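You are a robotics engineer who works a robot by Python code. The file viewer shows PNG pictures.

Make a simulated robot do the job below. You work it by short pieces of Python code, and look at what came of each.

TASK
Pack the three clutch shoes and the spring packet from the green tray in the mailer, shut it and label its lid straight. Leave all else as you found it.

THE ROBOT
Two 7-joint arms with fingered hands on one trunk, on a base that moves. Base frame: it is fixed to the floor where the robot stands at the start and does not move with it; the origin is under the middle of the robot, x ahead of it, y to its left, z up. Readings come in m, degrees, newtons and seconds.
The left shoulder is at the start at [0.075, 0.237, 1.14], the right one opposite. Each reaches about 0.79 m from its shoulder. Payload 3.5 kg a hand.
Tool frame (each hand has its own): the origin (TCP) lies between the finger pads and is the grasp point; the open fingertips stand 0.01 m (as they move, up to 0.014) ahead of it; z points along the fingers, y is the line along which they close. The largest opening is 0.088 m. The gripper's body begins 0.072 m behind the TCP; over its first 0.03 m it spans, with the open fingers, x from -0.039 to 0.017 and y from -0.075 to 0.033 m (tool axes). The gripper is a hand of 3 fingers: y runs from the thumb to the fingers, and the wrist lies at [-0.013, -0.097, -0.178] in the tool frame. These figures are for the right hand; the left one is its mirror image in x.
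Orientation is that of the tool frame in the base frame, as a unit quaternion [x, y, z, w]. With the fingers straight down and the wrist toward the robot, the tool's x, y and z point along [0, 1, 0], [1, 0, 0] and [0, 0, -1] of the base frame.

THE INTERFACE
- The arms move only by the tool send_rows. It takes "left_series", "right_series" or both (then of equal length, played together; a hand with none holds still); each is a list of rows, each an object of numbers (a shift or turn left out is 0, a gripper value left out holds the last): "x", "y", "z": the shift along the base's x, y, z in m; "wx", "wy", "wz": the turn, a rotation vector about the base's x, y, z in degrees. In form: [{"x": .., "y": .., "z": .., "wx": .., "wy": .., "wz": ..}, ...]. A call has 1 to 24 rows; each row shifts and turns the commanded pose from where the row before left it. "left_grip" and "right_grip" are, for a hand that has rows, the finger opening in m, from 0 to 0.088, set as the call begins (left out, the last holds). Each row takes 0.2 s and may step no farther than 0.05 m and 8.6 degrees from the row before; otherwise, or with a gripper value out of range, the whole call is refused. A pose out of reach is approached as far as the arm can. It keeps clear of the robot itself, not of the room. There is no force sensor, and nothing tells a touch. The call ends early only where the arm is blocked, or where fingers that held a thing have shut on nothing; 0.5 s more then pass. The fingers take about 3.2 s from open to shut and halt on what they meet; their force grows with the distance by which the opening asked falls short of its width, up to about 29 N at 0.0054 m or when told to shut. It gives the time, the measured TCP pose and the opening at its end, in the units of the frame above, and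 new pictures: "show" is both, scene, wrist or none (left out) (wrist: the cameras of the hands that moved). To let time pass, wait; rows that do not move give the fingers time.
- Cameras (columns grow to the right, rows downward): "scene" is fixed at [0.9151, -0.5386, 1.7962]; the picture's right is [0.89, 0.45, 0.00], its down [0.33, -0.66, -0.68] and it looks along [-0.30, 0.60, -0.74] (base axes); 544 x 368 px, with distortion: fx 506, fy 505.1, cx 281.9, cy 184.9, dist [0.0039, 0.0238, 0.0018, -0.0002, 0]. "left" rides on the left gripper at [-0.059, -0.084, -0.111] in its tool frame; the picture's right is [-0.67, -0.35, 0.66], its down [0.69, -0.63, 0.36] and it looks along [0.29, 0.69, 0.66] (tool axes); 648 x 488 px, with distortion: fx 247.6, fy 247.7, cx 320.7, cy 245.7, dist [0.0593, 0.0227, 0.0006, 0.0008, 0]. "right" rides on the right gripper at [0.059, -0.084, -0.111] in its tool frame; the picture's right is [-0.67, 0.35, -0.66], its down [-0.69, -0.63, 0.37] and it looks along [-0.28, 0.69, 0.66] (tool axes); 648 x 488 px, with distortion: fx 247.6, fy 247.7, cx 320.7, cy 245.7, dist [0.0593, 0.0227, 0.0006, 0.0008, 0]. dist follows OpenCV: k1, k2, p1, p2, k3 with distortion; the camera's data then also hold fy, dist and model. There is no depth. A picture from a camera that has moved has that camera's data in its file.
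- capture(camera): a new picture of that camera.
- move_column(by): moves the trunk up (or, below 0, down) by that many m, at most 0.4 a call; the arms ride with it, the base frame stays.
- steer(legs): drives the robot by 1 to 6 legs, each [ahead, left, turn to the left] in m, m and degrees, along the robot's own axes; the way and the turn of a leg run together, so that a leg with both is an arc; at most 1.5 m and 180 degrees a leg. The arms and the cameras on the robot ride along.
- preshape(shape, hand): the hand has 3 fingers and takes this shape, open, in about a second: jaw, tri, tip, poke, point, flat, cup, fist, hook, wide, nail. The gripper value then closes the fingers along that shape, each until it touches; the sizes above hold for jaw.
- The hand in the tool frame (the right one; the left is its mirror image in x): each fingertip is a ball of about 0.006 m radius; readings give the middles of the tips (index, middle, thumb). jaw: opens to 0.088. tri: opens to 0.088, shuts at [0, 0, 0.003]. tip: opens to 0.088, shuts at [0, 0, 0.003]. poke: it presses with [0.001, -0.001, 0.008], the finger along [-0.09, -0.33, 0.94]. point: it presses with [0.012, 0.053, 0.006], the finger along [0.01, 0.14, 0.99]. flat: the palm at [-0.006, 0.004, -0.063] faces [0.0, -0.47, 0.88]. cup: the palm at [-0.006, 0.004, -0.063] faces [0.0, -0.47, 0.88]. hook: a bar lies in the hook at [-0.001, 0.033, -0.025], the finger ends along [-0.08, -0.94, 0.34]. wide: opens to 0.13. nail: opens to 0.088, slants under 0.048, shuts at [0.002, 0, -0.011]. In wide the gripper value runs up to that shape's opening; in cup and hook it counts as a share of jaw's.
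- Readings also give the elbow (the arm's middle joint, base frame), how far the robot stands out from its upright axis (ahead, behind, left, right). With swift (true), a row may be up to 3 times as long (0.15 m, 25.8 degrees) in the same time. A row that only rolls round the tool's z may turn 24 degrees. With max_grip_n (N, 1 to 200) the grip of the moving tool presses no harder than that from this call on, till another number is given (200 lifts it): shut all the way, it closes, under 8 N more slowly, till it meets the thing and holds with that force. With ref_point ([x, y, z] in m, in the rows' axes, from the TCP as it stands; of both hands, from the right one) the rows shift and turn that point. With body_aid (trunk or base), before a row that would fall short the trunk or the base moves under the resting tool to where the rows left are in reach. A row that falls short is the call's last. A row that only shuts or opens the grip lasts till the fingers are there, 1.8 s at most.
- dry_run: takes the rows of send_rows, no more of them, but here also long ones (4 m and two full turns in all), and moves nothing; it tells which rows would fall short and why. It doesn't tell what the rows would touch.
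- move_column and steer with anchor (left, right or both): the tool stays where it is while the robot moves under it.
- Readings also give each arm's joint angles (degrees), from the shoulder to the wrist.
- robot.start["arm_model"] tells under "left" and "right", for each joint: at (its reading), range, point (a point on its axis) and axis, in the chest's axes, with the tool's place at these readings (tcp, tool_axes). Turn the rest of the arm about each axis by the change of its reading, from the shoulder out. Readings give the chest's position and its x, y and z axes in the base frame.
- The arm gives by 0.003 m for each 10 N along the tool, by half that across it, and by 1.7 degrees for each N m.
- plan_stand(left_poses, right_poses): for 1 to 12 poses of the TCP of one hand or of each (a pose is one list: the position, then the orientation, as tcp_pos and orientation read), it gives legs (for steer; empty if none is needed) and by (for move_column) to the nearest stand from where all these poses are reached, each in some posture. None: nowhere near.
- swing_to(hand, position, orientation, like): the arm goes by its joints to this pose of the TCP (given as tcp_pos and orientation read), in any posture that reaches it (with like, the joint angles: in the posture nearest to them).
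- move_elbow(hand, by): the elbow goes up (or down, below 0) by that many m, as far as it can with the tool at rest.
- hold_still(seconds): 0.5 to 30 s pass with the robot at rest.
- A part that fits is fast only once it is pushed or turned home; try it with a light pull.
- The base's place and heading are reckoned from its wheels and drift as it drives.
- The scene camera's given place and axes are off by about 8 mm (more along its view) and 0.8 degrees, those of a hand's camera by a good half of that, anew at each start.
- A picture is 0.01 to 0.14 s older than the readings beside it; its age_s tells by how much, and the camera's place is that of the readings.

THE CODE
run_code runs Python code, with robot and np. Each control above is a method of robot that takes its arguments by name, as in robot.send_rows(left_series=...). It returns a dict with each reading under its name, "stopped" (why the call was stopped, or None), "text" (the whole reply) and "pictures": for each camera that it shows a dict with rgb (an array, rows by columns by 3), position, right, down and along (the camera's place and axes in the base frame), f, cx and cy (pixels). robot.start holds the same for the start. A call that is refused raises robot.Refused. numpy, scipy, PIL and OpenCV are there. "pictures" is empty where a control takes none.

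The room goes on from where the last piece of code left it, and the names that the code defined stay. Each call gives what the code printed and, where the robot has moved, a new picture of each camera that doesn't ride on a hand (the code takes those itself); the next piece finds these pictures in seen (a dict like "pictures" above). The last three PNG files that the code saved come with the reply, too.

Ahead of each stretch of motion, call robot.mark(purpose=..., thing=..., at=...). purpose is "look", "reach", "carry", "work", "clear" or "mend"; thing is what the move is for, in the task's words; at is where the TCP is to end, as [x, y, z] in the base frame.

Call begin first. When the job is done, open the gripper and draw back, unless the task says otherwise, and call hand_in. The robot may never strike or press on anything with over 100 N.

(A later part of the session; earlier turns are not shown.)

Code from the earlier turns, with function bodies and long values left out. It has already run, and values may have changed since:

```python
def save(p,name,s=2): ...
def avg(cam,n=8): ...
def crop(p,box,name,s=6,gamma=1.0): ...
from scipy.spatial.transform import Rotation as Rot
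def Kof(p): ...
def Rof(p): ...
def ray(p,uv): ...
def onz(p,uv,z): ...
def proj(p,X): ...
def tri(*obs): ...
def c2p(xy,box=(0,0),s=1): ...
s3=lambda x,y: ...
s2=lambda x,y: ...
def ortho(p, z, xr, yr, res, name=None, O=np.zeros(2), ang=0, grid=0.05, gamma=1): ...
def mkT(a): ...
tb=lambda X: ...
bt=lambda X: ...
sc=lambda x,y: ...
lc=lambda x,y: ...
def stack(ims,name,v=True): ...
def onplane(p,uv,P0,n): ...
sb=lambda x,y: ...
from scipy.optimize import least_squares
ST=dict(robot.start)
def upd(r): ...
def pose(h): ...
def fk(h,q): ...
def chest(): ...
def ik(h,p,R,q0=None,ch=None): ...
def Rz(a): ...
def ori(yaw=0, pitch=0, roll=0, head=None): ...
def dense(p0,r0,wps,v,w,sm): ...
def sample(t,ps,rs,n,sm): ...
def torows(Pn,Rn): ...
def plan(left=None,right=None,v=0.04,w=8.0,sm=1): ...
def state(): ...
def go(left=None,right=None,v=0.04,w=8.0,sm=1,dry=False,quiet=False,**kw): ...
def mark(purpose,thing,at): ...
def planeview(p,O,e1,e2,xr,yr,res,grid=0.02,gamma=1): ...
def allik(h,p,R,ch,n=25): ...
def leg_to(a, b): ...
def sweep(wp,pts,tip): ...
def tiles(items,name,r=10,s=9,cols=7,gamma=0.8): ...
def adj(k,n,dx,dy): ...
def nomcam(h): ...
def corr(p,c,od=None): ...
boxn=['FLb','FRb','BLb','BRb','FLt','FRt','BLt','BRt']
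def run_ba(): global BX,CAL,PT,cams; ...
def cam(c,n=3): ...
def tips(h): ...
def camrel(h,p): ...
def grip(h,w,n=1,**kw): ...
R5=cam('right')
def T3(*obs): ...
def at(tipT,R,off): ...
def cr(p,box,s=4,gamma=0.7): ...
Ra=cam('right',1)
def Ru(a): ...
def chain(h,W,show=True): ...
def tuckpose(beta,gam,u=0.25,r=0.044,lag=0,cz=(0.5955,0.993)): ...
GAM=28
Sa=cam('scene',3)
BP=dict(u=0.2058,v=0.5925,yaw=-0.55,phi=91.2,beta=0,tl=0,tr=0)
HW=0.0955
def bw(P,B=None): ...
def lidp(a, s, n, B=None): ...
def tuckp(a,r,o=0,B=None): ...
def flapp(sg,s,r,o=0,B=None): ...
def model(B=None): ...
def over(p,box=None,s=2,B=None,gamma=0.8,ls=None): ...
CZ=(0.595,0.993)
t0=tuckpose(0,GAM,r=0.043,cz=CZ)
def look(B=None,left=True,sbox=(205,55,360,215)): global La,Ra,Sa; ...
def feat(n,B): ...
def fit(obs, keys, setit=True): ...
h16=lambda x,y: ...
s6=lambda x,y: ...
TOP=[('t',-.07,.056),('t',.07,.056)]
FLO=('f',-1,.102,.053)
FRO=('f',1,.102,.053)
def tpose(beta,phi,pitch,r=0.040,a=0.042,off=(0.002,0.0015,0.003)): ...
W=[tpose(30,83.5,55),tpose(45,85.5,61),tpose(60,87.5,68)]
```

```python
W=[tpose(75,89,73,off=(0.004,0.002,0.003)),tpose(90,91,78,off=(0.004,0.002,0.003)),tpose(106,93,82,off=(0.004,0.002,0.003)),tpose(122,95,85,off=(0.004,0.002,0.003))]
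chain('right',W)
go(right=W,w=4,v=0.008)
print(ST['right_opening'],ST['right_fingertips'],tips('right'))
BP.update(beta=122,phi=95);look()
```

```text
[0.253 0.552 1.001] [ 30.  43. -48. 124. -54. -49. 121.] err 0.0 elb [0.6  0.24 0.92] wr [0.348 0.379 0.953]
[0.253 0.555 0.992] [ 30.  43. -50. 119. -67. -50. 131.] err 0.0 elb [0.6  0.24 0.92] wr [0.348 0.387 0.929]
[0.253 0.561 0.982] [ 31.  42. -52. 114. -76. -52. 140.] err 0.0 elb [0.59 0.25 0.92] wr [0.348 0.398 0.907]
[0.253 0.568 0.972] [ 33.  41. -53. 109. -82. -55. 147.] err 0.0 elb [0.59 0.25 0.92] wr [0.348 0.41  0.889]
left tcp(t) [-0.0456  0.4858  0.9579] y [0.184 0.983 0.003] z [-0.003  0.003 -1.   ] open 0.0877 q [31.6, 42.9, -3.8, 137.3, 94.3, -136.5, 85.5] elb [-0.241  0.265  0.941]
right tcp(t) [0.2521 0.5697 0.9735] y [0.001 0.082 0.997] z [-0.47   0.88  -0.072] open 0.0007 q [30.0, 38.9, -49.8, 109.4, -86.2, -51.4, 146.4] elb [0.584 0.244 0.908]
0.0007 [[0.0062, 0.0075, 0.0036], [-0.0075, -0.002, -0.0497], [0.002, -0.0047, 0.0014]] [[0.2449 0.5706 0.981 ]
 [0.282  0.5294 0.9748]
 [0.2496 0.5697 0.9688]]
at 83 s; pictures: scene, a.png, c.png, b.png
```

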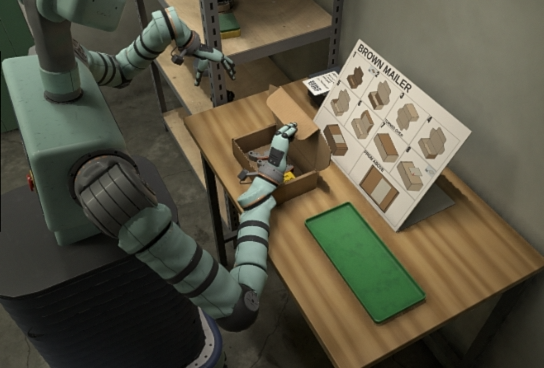

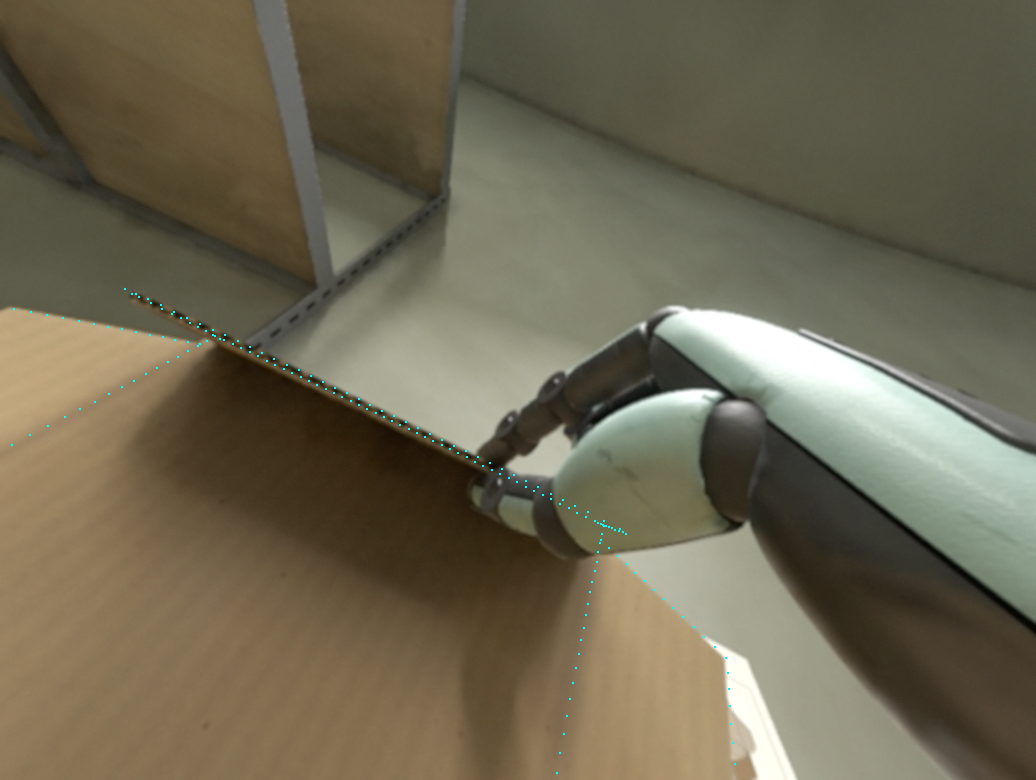

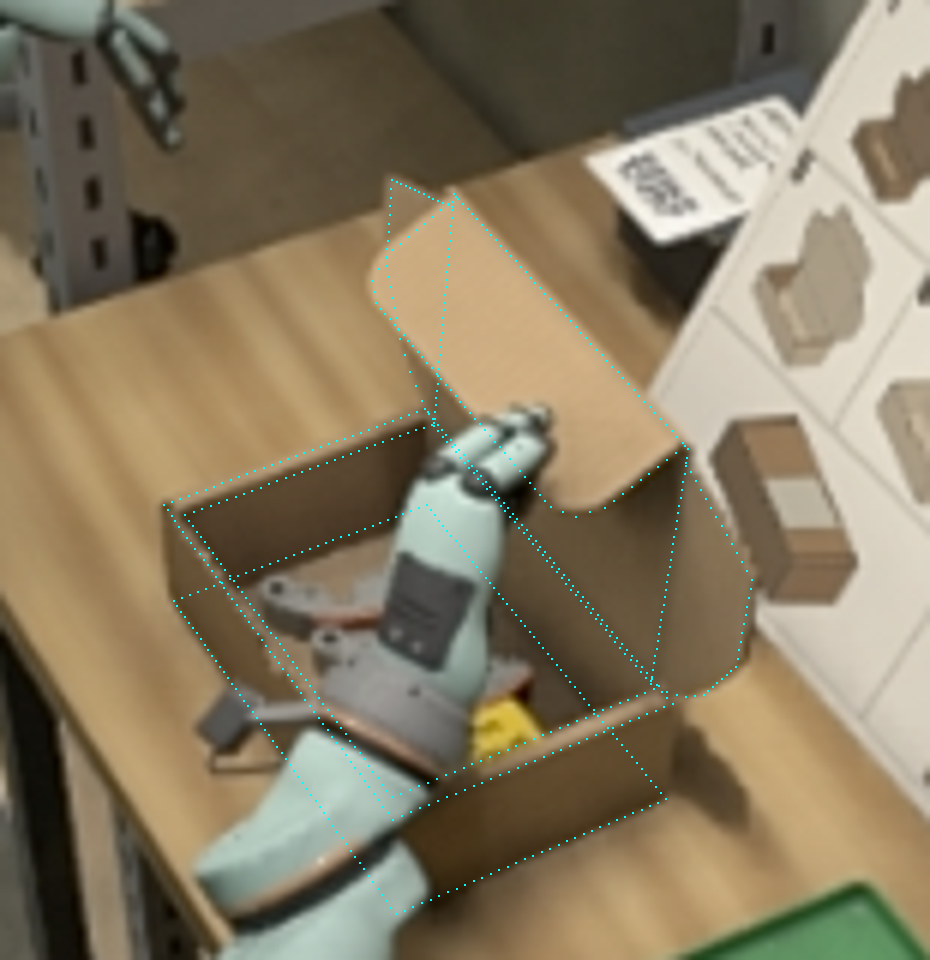

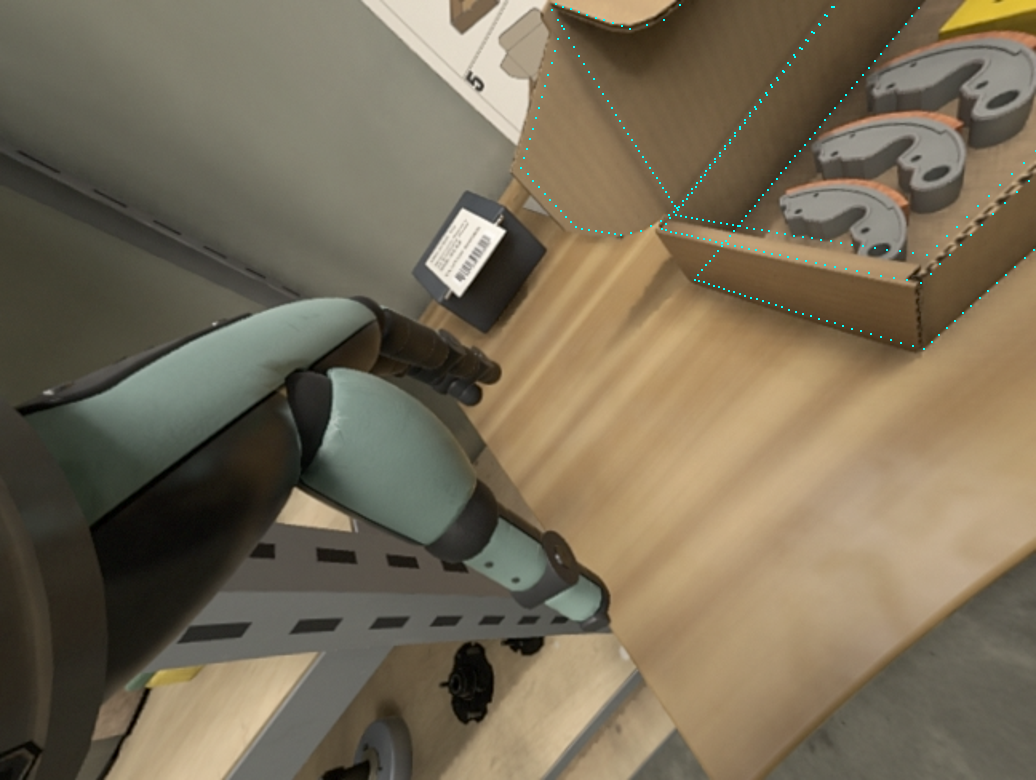

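```python
p=bt(pose('right')[0])
mark('clear','tuck flap of the mailer',tb(p+[0.03,-0.055,0.02]))
go(right=[(tb(p+[0,-0.004,0.003]),None,0.002),(tb(p+[0.008,-0.025,0.012]),None,0.01),(tb(p+[0.03,-0.055,0.02]),Rz(6)*Ru(80)*ori(0,0,GAM),0.02)],right_grip=0.045)
print(ST['right_opening'],tips('right'))
BP.update(beta=85,phi=91);look()
```

```text
left tcp(t) [-0.0467  0.4872  0.9583] y [0.184 0.983 0.003] z [-0.003  0.003 -1.   ] open 0.0877 q [31.6, 43.0, -3.7, 137.4, 94.4, -136.5, 85.6] elb [-0.244  0.265  0.944]
right tcp(t) [0.2816 0.5182 0.9895] y [-0.017  0.181  0.983] z [-0.553  0.817 -0.16 ] open 0.0439 q [22.6, 50.3, -46.4, 125.3, -79.3, -45.4, 142.9] elb [0.633 0.203 0.935]
0.0439 [[0.2798 0.5252 1.0165]
 [0.3088 0.4892 0.9931]
 [0.2807 0.5147 0.9607]]
at 86 s; pictures: scene, a.png, c.png, b.png
```

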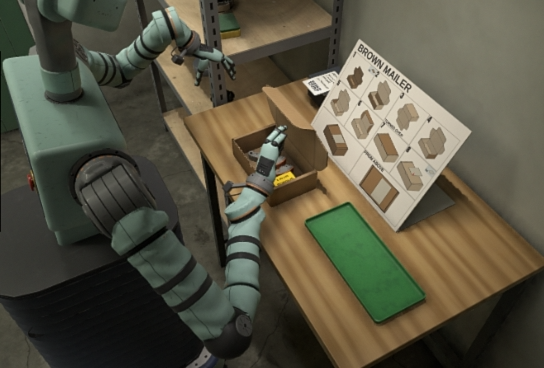

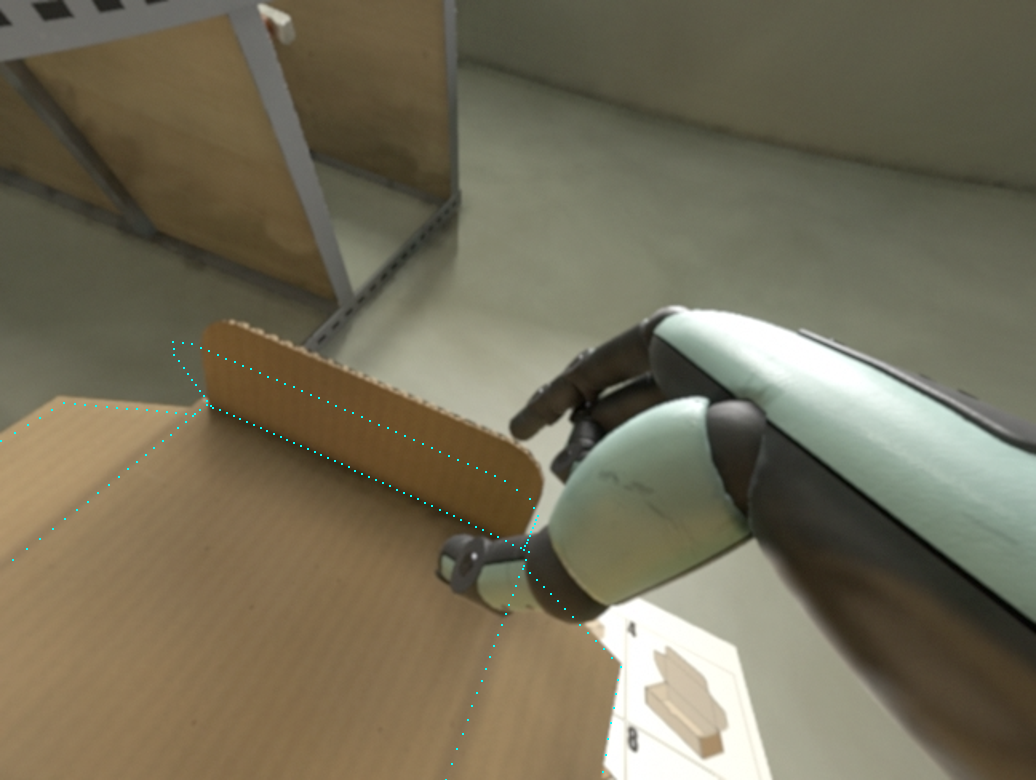

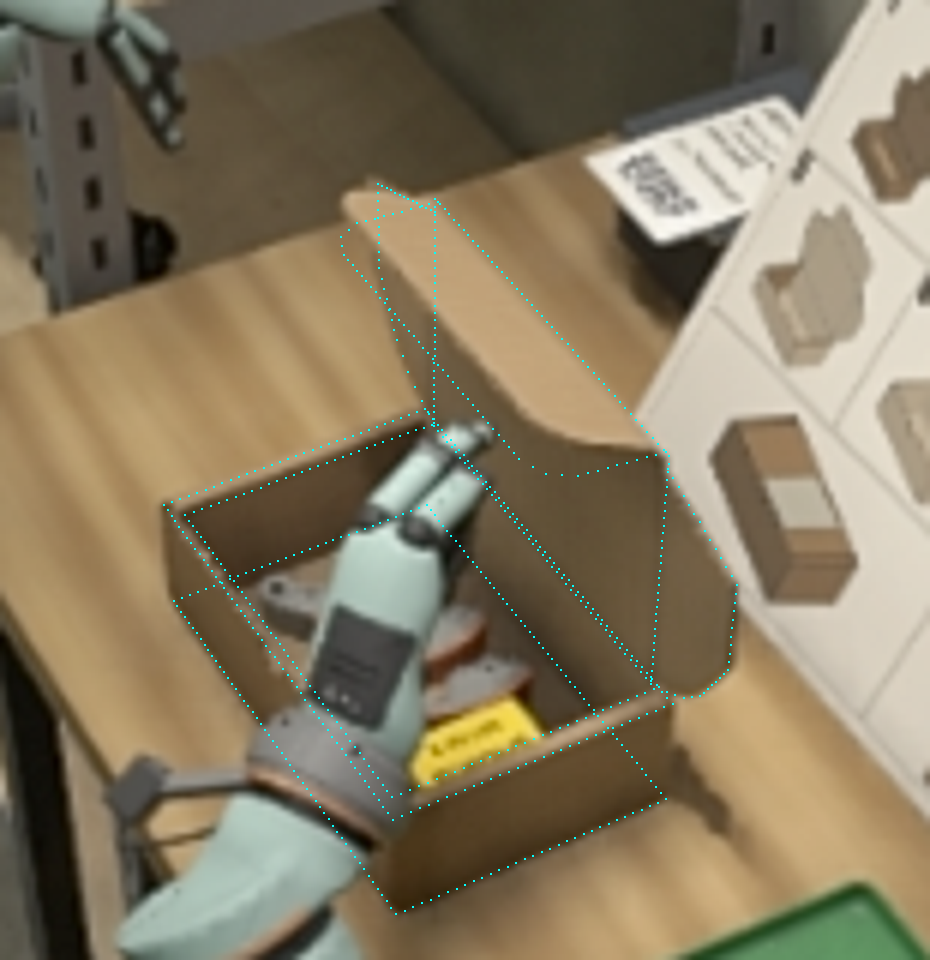

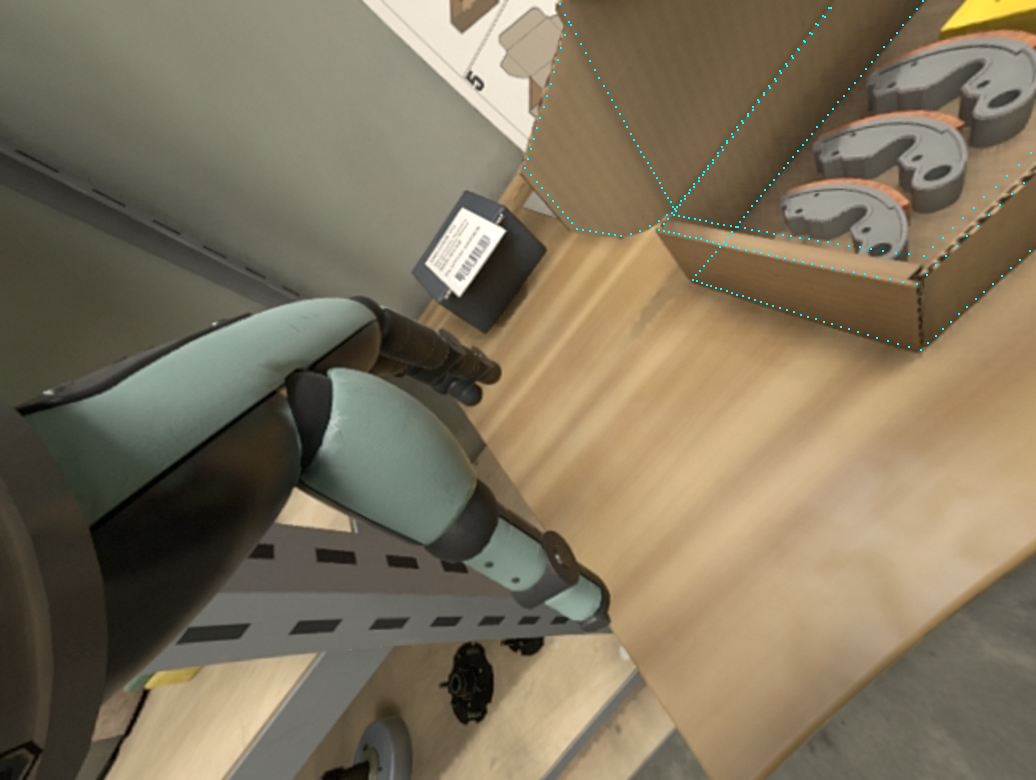

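```python
fit([(Ra,('t',-.093,0),h16(207,404)),(Ra,('t',.093,0),h16(523,548)),(Ra,TOP,h16(240,325)),(Ra,TOP,h16(450,412)),(Ra,FLO,h16(57,397)),(Ra,FRO,h16(621,663)),(Sa,FRO,s6(738,585)),(Sa,TOP,s6(440,318))],['phi','beta'])
# shelf post: intersect vertical planes of its edges seen from two cameras
def vline(*obs):
    A=[];b=[]
    for p,uv in obs:
        o,d=ray(p,s2(*uv));o=bt(o);d=bt(d);n=np.array([-d[1],d[0]]);n/=np.linalg.norm(n);A.append(n);b.append(n@o[:2])
    return np.linalg.lstsq(np.array(A),np.array(b),rcond=None)[0]
print('post near corner',vline((cams['L2'],(400,745)),(R5,(800,225))),'far',vline((cams['L2'],(400,663)),(R5,(800,292))))
RF=Rz(25)*ori(0,0,58);TH=np.array(ST['right_fingertips'][2]);IX=np.array(ST['left_fingertips'][0])
def rfl(t,phi,r,s=0.068,o=0.0075,R=None): 
    R=RF if R is None else R
    return at(flapp(1,s,r,o,dict(BP,tr=t,phi=phi)),R,TH),R
def lfl(t,phi,r,R,s=0.085,o=0.0075): return at(flapp(-1,s,r,o,dict(BP,tl=t,phi=phi)),R,IX),R
WR=[(tb([0.395,0.53,0.97]),Rz(15)*Ru(35)*ori(0,0,55)),rfl(0,91,0.085,o=0.016),rfl(0,91,0.044,o=0.016)]
WL=[lfl(0,91,0.095,ori(-40,8),o=0.018),lfl(0,91,0.045,ori(-48,12),o=0.018)]
WR2=[rfl(20,80,0.042),rfl(97,76,0.034),rfl(97,40,0.034,R=Ru(45)*RF)]
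WL2=[lfl(20,76,0.043,ori(-52,20)),lfl(97,76,0.036,ori(-60,35)),lfl(97,40,0.036,ori(-60,35))]
chain('right',WR+WR2);chain('left',WL+WL2);go(right=WR+WR2,dry=True);go(left=WL+WL2,dry=True)
```

```text
{'phi': 89.6038, 'beta': 62.6074} [ 0.1 -0.8  0.9 -0.3  0.8 -0.4  1.   1.8  0.7  2.1 -1.2  0.3 -0.3]
post near corner [-0.1502  0.5178] far [-0.1514  0.5573]
[0.395 0.53  0.97 ] [ 14.  53.  -5. 108. -65.  42. 142.] err 0.0 elb [0.66 0.17 0.95] wr [0.577 0.442 0.99 ]
[0.376 0.639 0.934] [ 55.  51. -36.  65. -75.  73. 154.] err 0.0 elb [0.61 0.33 1.03] wr [0.56  0.618 1.017]
[0.335 0.639 0.934] [ 56.  48. -37.  69. -77.  68. 161.] err 0.0 elb [0.6  0.34 1.02] wr [0.519 0.617 1.017]
[0.333 0.602 0.932] [ 49.  53. -35.  81. -78.  63. 167.] err 0.0 elb [0.62 0.31 1.01] wr [0.517 0.581 1.015]
[0.295 0.571 0.924] [ 57.  61. -56.  92. -59.  42. 171.] err 0.0 elb [0.64 0.32 1.05] wr [0.479 0.55  1.007]
[0.295 0.538 0.902] [ 28.  53. -32. 106. -62.  26. 128.] err 0.0 elb [0.64 0.23 0.96] wr [0.479 0.464 0.946]
[-0.02   0.578  0.944] [  37.   27.    4.  112.   87. -115.   26.] err 0.0 elb [-0.17  0.29  0.91] wr [-0.107  0.494  1.107]
[0.026 0.584 0.941] [  38.   22.    3.  110.   85. -111.   18.] err 0.0 elb [-0.14  0.3   0.9 ] wr [-0.08   0.506  1.095]
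[0.028 0.541 0.93 ] [  28.   18.    7.  119.   88. -106.    9.] err 0.0 elb [-0.14  0.25  0.87] wr [-0.1    0.457  1.064]
[0.07  0.521 0.912] [ 20.   7.  10. 118.  93. -96. -14.] err 0.0 elb [-0.09  0.2   0.84] wr [-0.094  0.442  1.002]
[0.07  0.489 0.865] [ 10.   2.   9. 120.  92. -94. -24.] err 0.0 elb [-0.07  0.15  0.83] wr [-0.093  0.409  0.955]
22 rows; every row is in reach
right fingertips at the last pose, as now bent (base frame): [[0.55, 0.291, 0.918], [0.578, 0.247, 0.922], [0.549, 0.247, 0.882]]
11 rows; every row is in reach
left fingertips at the last pose, as now bent (base frame): [[0.381, 0.349, 0.891], [0.384, 0.363, 0.89], [0.3, 0.362, 0.835]]
at 86 s; pictures: scene
```

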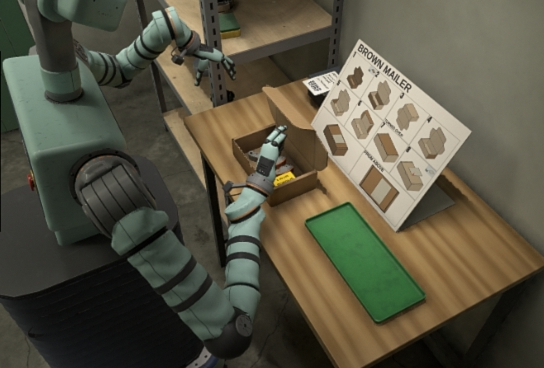

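```python
RF0=Rz(25)*ori(0,0,62);RF=Ru(10)*RF0
WR=[(tb([0.385,0.53,0.975]),Rz(15)*Ru(40)*ori(0,0,55)),rfl(0,90,0.082,o=0.016),rfl(0,90,0.044,o=0.016)+(0.015,)]
WL=[lfl(0,90,0.088,ori(-22,6),o=0.018),lfl(0,90,0.044,ori(-36,10),o=0.016)]
chain('right',WR);chain('left',WL);go(left=WL,right=WR,dry=True)
mark('reach','side flaps of the mailer',WR[-1][0])
go(left=WL,right=WR,w=7)
print(tips('right'),tips('left'));look()
```

```text
[0.385 0.53  0.975] [ 14.  49.  -4. 109. -65.  43. 137.] err 0.0 elb [0.65 0.17 0.94] wr [0.567 0.441 0.983]
[0.373 0.637 0.939] [ 51.  50. -31.  68. -73.  70. 148.] err 0.0 elb [0.61 0.32 1.01] wr [0.562 0.606 1.006]
[0.335 0.637 0.939] [ 51.  47. -32.  71. -75.  64. 153.] err 0.0 elb [0.6  0.33 1.  ] wr [0.524 0.606 1.006]
[-0.001  0.568  0.946] [  37.   30.   -6.  120.   75. -117.   53.] err 0.0 elb [-0.18  0.3   0.92] wr [-0.056  0.466  1.113]
[0.034 0.573 0.943] [  37.   27.   -6.  117.   76. -108.   35.] err 0.0 elb [-0.16  0.3   0.91] wr [-0.051  0.478  1.101]
15 rows; right hand would fall short: row 4, 5, 6, 7, 8 (row 4: joint 7 at its end (1 is at the shoulder); short by 0.006 m and 3.0 degrees; another posture of the arm reaches the last pose; with body_aid the robot looks for a place from which the rows are in reach)
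left fingertips at the last pose, as now bent (base frame): [[0.407, 0.458, 0.949], [0.404, 0.472, 0.948], [0.313, 0.432, 0.933]]
right fingertips at the last pose, as now bent (base frame): [[0.643, 0.353, 0.941], [0.676, 0.314, 0.953], [0.634, 0.297, 0.933]]
left tcp(t) [-0.0201  0.5326  0.9515] y [0.289 0.955 0.059] z [ 0.019  0.056 -0.998] open 0.0877 q [34.7, 32.6, -3.8, 128.7, 82.9, -129.7, 67.4] elb [-0.197  0.284  0.917]
right tcp(t) [0.3312 0.5229 0.9826] y [-0.051  0.476  0.878] z [-0.737  0.575 -0.355] open 0.0439 q [15.3, 60.3, -29.4, 125.1, -90.6, -18.5, 171.5] elb [0.675 0.172 0.976]
[[0.328  0.5376 1.0062]
 [0.3647 0.5036 0.9925]
 [0.3309 0.5103 0.9565]] [[-0.0006  0.5779  0.953 ]
 [-0.0137  0.5833  0.9514]
 [-0.0346  0.4848  0.9472]]
at 88 s; pictures: scene, a.png, c.png, b.png
```

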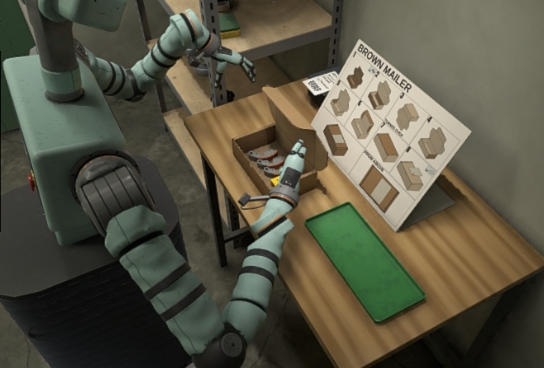

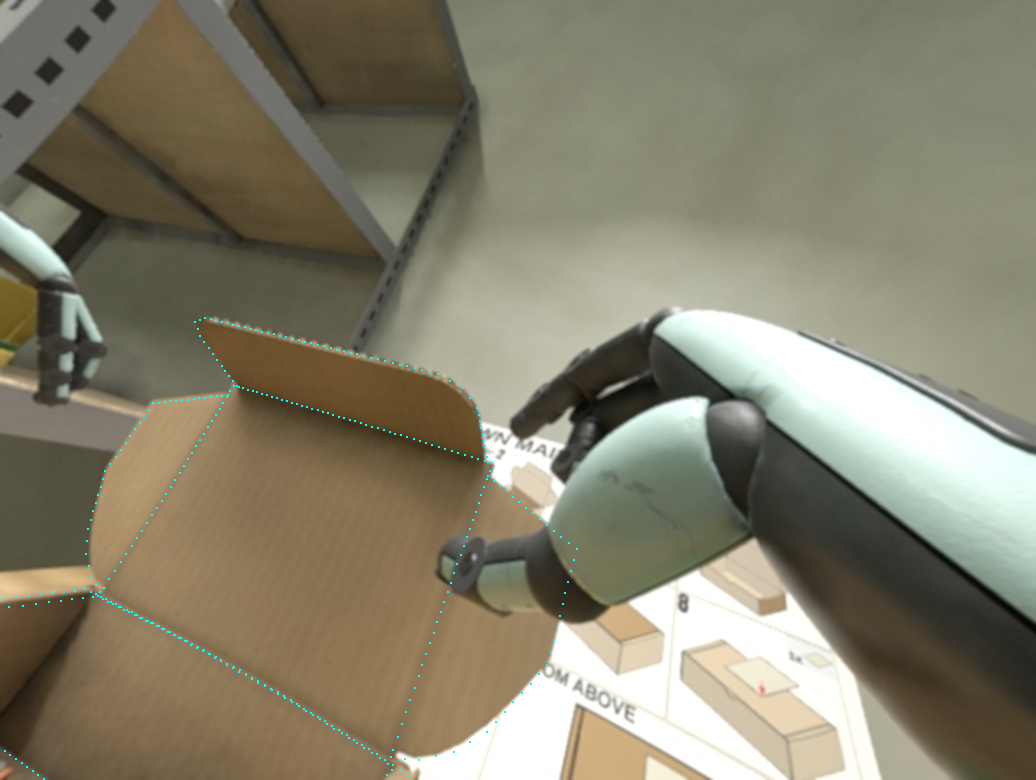

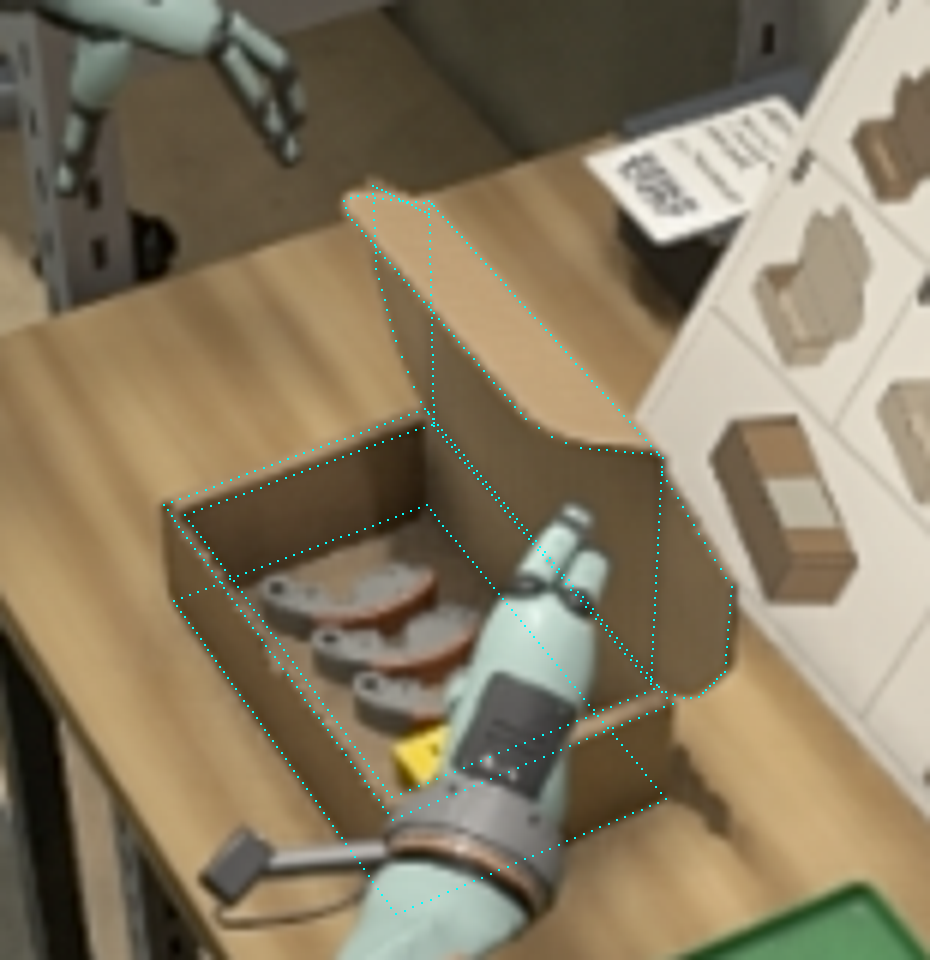

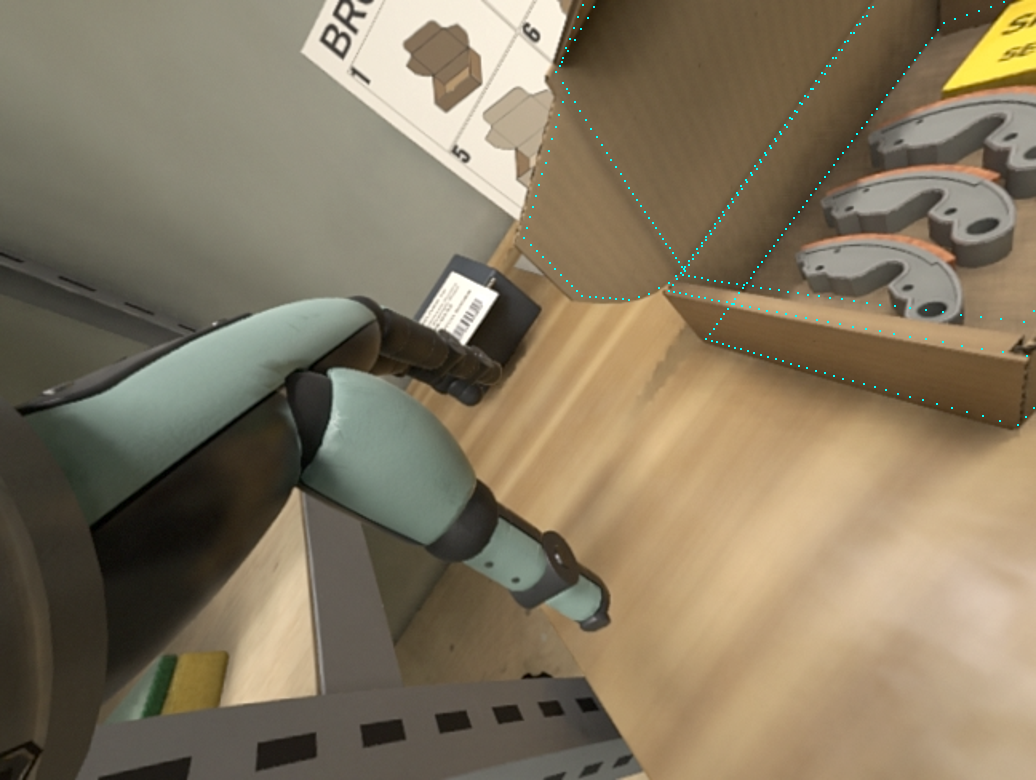

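```python
_go=go
def go(left=None,right=None,v=0.04,w=8.0,sm=1,dry=False,quiet=False,**kw):
    if not dry:
        s=plan(left,right,v,w,sm);t=robot.dry_run(**{k:x[:24] for k,x in s.items()})['text']
        if 'fall short' in t: raise RuntimeError(t)
    r=_go(left,right,v,w,sm,dry,quiet,**kw)
    if not dry:
        for h,W in (('left',left),('right',right)):
            if W and np.linalg.norm(pose(h)[0]-W[-1][0])>0.004: print('OFF',h,bt(pose(h)[0]-W[-1][0]),r['text'][:200])
    return r
def jpath(h,q1,n=8):
    c,C=chest();q0=np.array(ST[h+'_joint angles']);out=[]
    for t in np.linspace(0,1,n+1)[1:]:
        p,R,pts=fk(h,q0+(np.array(q1)-q0)*t);out.append((C@p+c,Rot.from_matrix(C@R)));print(bt(C@p+c).round(3),'wr',bt(C@pts[5]+c).round(3),'elb',bt(C@pts[3]+c).round(2))
    return out
wp=(tb([0.405,0.60,0.945]),RF)
q,e,pts=ik('right',*wp,[42,50,-25,80,-70,62,145]);print(q,e)
J=jpath('right',q)
go(right=J[:-1]+[wp]+WR[1:],dry=True)
go(right=[wp]+WR[1:],dry=True)
```

```text
[ 43.1797  56.6544 -26.7678  77.3401 -70.1804  69.4193 148.6882] 0.0004578609303159904
[0.34  0.546 0.955] wr [0.488 0.408 0.959] elb [0.67 0.19 0.97]
[0.35  0.567 0.93 ] wr [0.502 0.435 0.961] elb [0.67 0.2  0.98]
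[0.361 0.582 0.913] wr [0.516 0.462 0.965] elb [0.66 0.22 0.98]
[0.372 0.593 0.903] wr [0.531 0.487 0.972] elb [0.66 0.23 0.98]
[0.382 0.599 0.901] wr [0.546 0.51  0.98 ] elb [0.66 0.25 0.99]
[0.39  0.602 0.908] wr [0.562 0.532 0.99 ] elb [0.65 0.26 1.  ]
[0.398 0.602 0.922] wr [0.578 0.551 1.001] elb [0.65 0.27 1.  ]
[0.405 0.6   0.945] wr [0.594 0.569 1.013] elb [0.64 0.29 1.01]
13 rows; every row is in reach
right fingertips at the last pose, as now bent (base frame): [[0.644, 0.354, 0.94], [0.677, 0.315, 0.952], [0.635, 0.299, 0.932]]
13 rows; right hand would fall short: row 1, 2, 3, 4, 5 (row 1: joint 7 at its end (1 is at the shoulder); short by 0.004 m and 3.0 degrees; another posture of the arm reaches the last pose; with body_aid the robot looks for a place from which the rows are in reach)
right fingertips at the last pose, as now bent (base frame): [[0.644, 0.354, 0.94], [0.677, 0.315, 0.952], [0.635, 0.299, 0.932]]
at 88 s; pictures: scene
```

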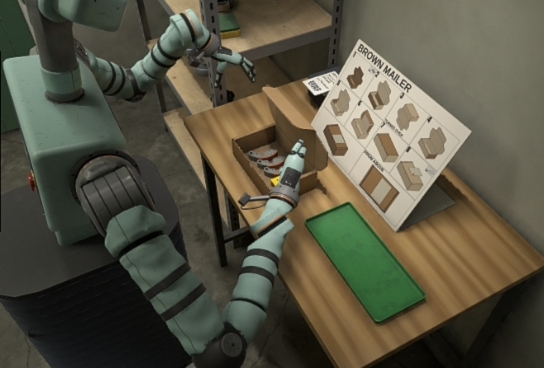

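```python
def jline(h,q1,p1,n=8):
    c,C=chest();q0=np.array(ST[h+'_joint angles']);p0=pose(h)[0];out=[]
    for t in np.linspace(0,1,n+1)[1:]:
        q=q0+(np.array(q1)-q0)*t;pt=p0+(p1-p0)*t
        s=least_squares(lambda x:np.r_[(C@fk(h,np.r_[x,q[4:]])[0]+c-pt)*1000,(x-q[:4])*0.02],q[:4])
        p,R,pts=fk(h,np.r_[s.x,q[4:]]);out.append((pt,Rot.from_matrix(C@R)));print(bt(pt).round(3),np.r_[s.x,q[4:]].round(),'wr',bt(C@pts[5]+c).round(3),'elb',bt(C@pts[3]+c).round(2))
    return out
wp=(tb([0.395,0.575,0.95]),RF)
q,e,pts=ik('right',*wp,[38,50,-22,85,-70,62,145]);print(q,e)
J=jline('right',q,wp[0])
WR=J[:-1]+[wp,rfl(0,90,0.085,o=0.016),rfl(0,90,0.044,o=0.016)+(0.015,)]
mark('reach','side flaps of the mailer',WR[-1][0])
go(left=WL,right=WR,w=6,v=0.03)
print(tips('right'),tips('left'));look()
```

```text
[ 38.2045  58.3632 -23.6661  86.208  -71.3643  65.782  154.1898] 0.0006604887881195381
[0.339 0.529 0.979] [ 17.  62. -26. 124. -88.  -8. 169.] wr [0.491 0.395 0.976] elb [0.68 0.18 0.98]
[0.347 0.536 0.974] [ 19.  64. -24. 122. -86.   3. 167.] wr [0.505 0.41  0.995] elb [0.68 0.19 1.  ]
[0.355 0.542 0.97 ] [ 21.  65. -22. 119. -83.  13. 165.] wr [0.517 0.427 1.012] elb [0.69 0.19 1.01]
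[0.363 0.549 0.966] [ 25.  66. -22. 115. -81.  24. 163.] wr [0.529 0.447 1.025] elb [0.68 0.21 1.01]
[0.371 0.555 0.962] [ 28.  65. -21. 110. -79.  34. 161.] wr [0.541 0.47  1.033] elb [0.68 0.22 1.01]
[0.379 0.562 0.958] [ 31.  64. -22. 103. -76.  45. 159.] wr [0.554 0.494 1.036] elb [0.68 0.23 1.01]
[0.387 0.568 0.954] [ 35.  61. -23.  95. -74.  55. 156.] wr [0.568 0.519 1.031] elb [0.67 0.25 1.01]
[0.395 0.575 0.95 ] [ 38.  58. -24.  86. -71.  66. 154.] wr [0.584 0.544 1.018] elb [0.65 0.27 1.01]
left tcp(t) [0.0339 0.573  0.9422] y [0.58  0.796 0.173] z [ 0.1    0.141 -0.985] open 0.0864 q [36.8, 25.1, -4.2, 118.7, 76.6, -111.0, 36.1] elb [-0.161  0.295  0.906]
right tcp(t) [0.3329 0.6378 0.9372] y [-0.428  0.89   0.156] z [-0.8   -0.293 -0.523] open 0.0439 q [52.6, 50.3, -36.9, 73.4, -68.4, 60.8, 153.1] elb [0.61  0.328 1.014]
[[0.319  0.6619 0.9403]
 [0.368  0.6496 0.952 ]
 [0.3434 0.6113 0.9317]] [[0.0668 0.6102 0.9492]
 [0.0564 0.6184 0.9479]
 [0.005  0.5332 0.9322]]
at 92 s; pictures: scene, a.png, c.png, b.png
```

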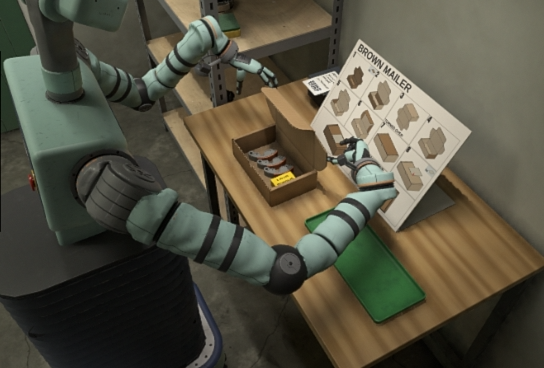

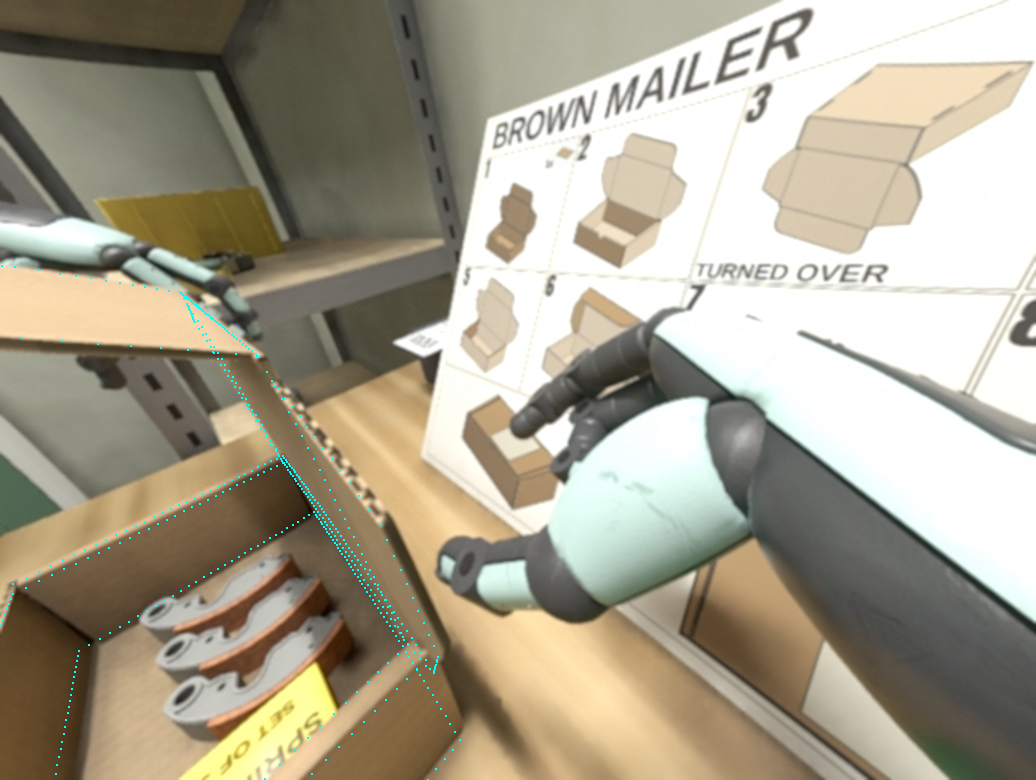

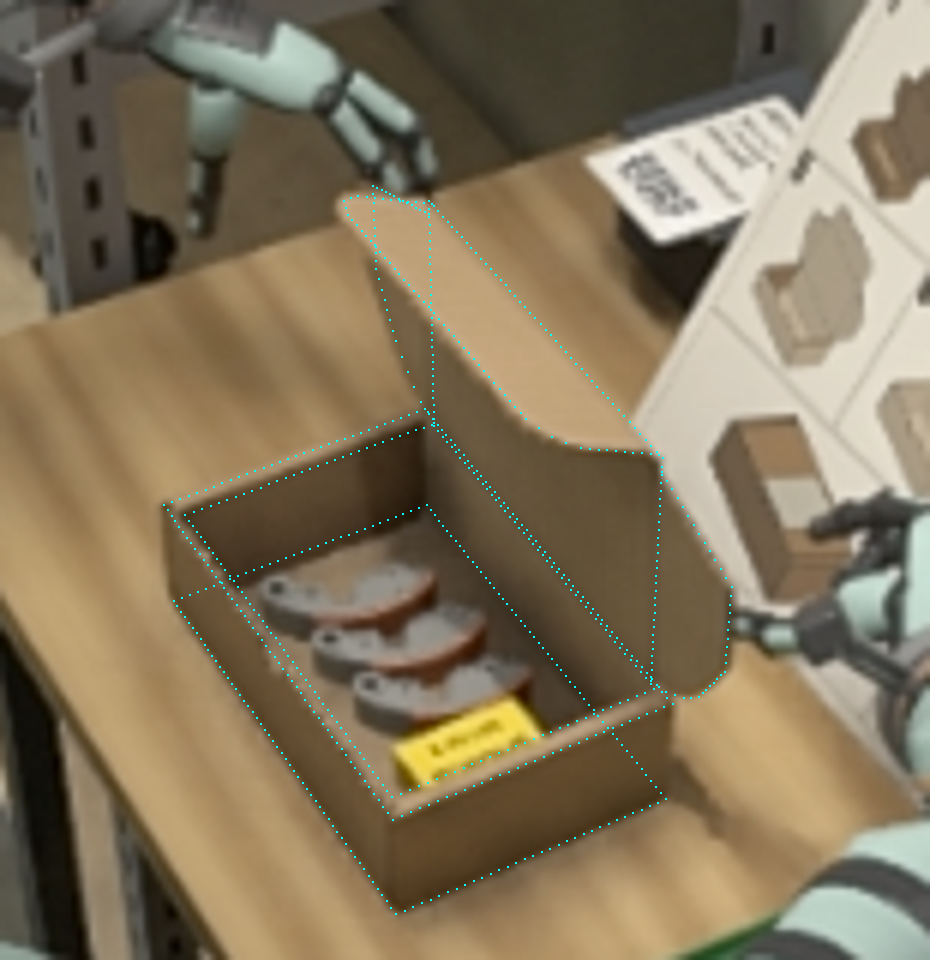

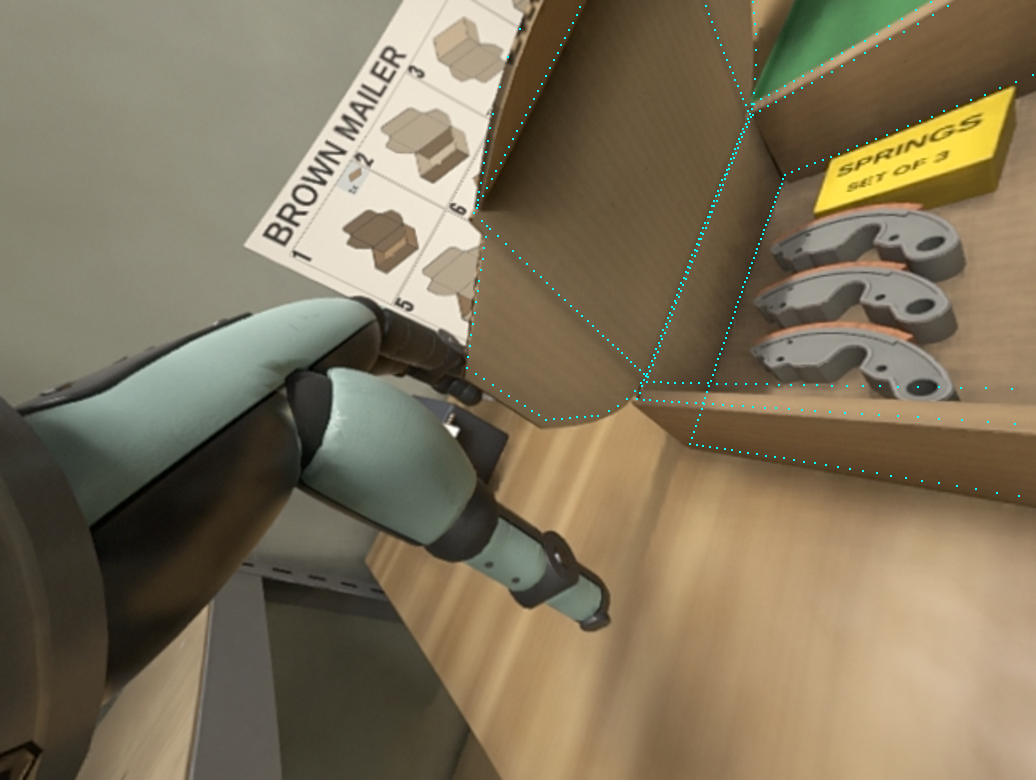

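```python
R16=Ra;BP.update(u=0.2058,yaw=0.8,v=0.594)
mark('work','right side flap of the mailer',rfl(97,78,0.034)[0])
go(right=[rfl(0,89,0.044),rfl(10,84,0.043),rfl(25,81,0.041),rfl(48,80,0.039)],v=0.008)
print(tips('right'));BP.update(tr=48,phi=80);look()
```

```text
left tcp(t) [0.0341 0.573  0.9421] y [0.58  0.796 0.173] z [ 0.1    0.141 -0.985] open 0.0877 q [36.7, 25.0, -4.2, 118.6, 76.5, -110.9, 35.9] elb [-0.157  0.294  0.905]
right tcp(t) [0.3242 0.5878 0.9342] y [-0.419  0.893  0.162] z [-0.8   -0.279 -0.53 ] open 0.0439 q [43.8, 55.2, -34.0, 89.8, -70.7, 52.5, 162.3] elb [0.638 0.293 1.006]
[[0.3106 0.612  0.9375]
 [0.3594 0.5991 0.9493]
 [0.3349 0.5617 0.9278]]
at 94 s; pictures: scene, a.png, c.png, b.png
```

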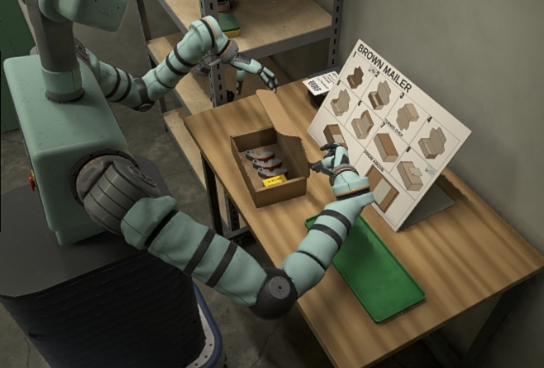

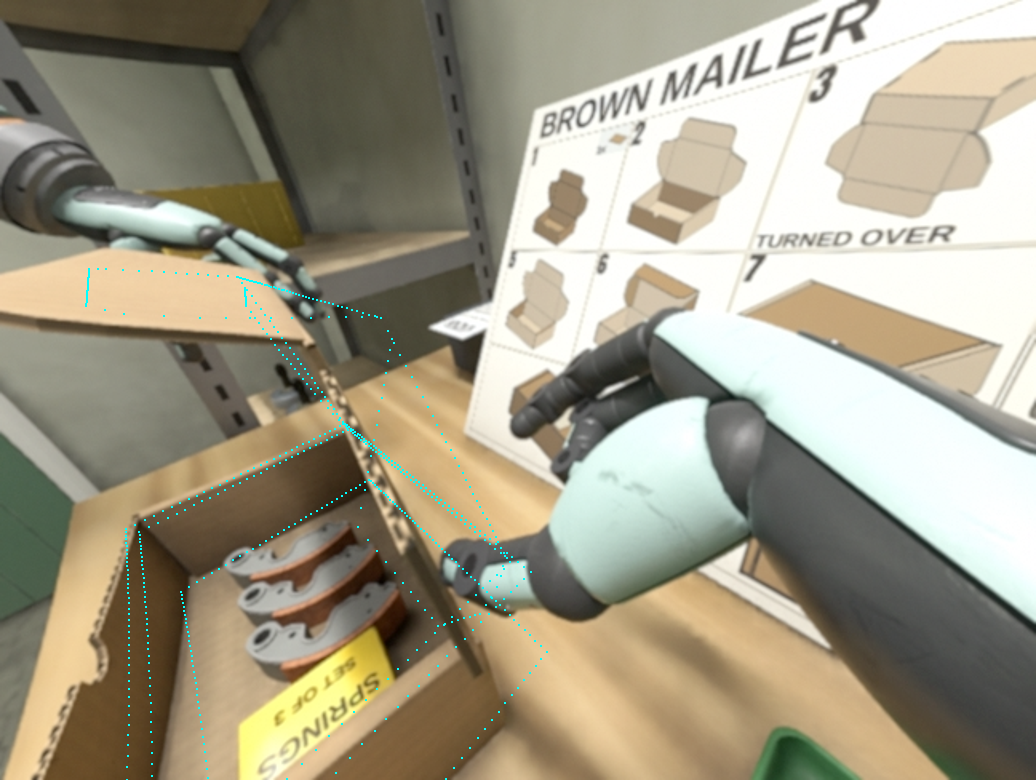

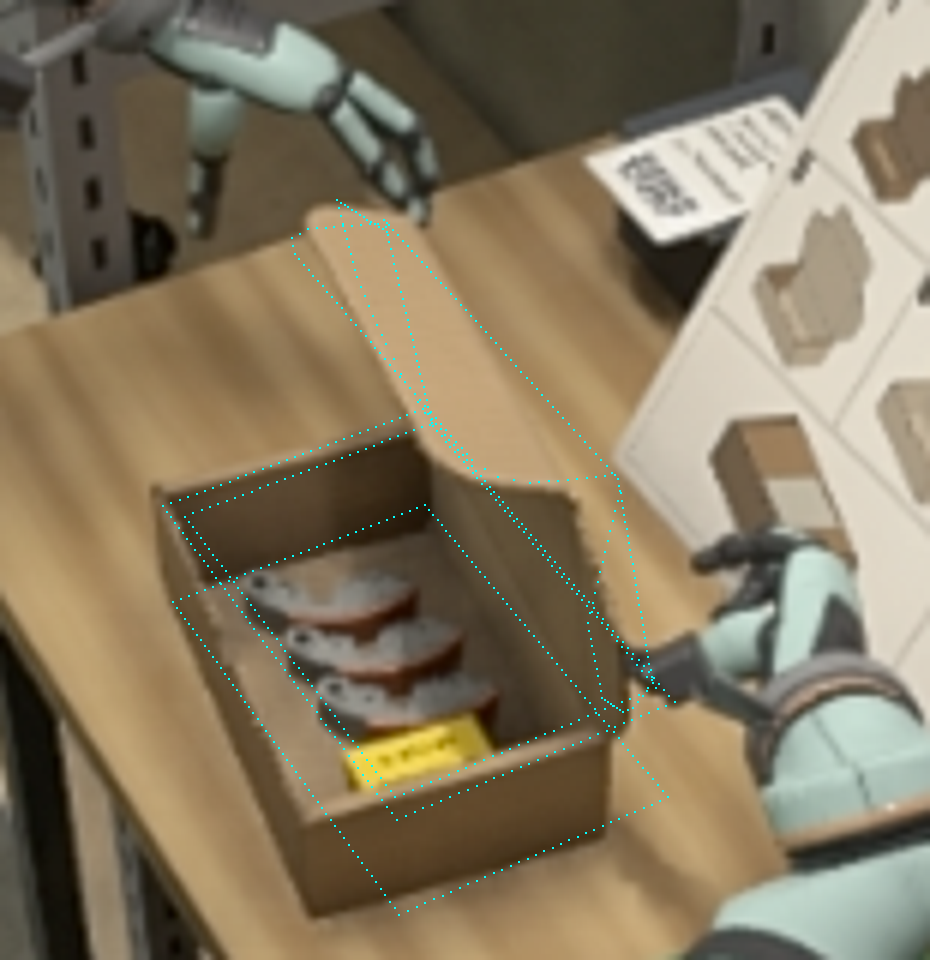

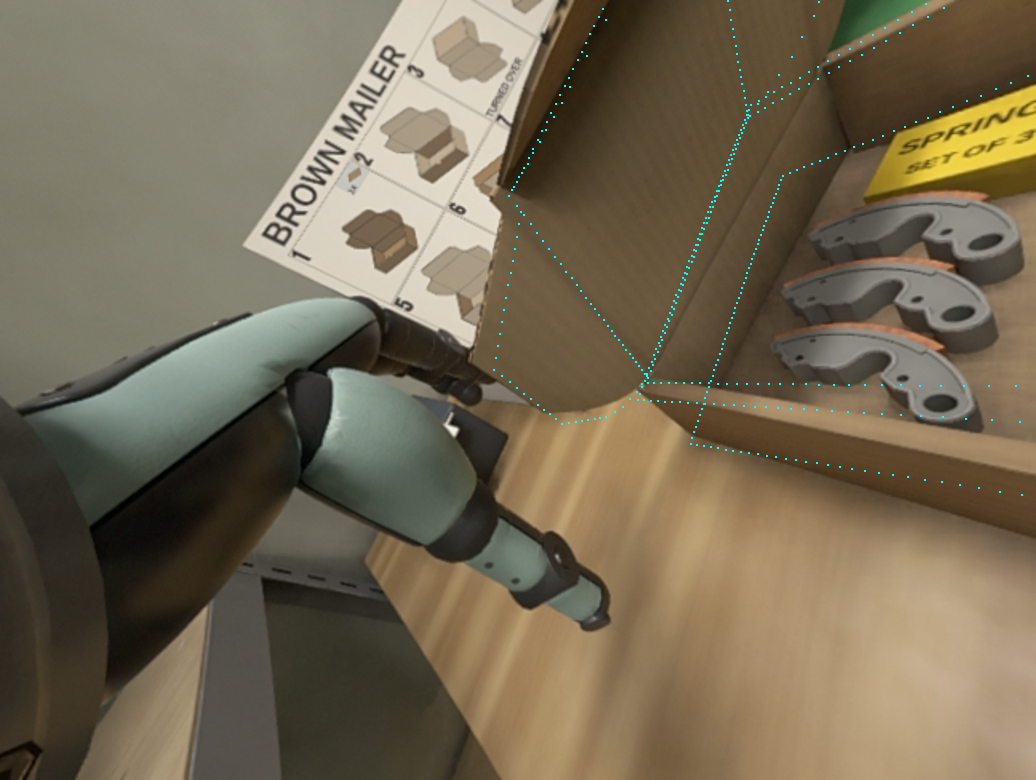

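```python
BP.update(tr=10,phi=85,yaw=-7)
fit([(Sa,'FLt',s6(152,489)),(Sa,'FRt',s6(307,826)),(Sa,'FRb',s6(313,915)),(Sa,'BRb',s6(608,831)),(Sa,'BRt',s6(610,738)),(Sa,('t',.093,0),s6(576,494)),(Sa,TOP,s6(375,352)),
(Ra,'FLt',h16(135,514)),(Ra,('t',.093,0),h16(308,342)),(Ra,FRO,h16(407,548)),(Ra,('f',1,.055,.053),h16(480,675)),(Ra,'BRb',h16(503,717)),(La,('t',-.093,0),h16(502,190)),(La,FLO,h16(471,362)),(La,'BLt',h16(640,392))],['u','v','yaw','phi','beta','tr','tl'])
look()
```

```text
{'u': 0.2139, 'v': 0.5786, 'yaw': -8.7178, 'phi': 84.3447, 'beta': 62.102, 'tr': 3.9575, 'tl': -4.1292} [ 1.2 -0.4  0.4 -0.4  0.4  0.6  0.4  0.8  0.8  0.4 -0.3  0.5 -0.  -0.3  0.4 -0.4 -1.6 -0.6 -3.2 -1.4 -2.1  3.   4.5 -0.4 -4.9  0.5 -8.3 -0.7 -5. ]
at 94 s; pictures: a.png, c.png, b.png
```

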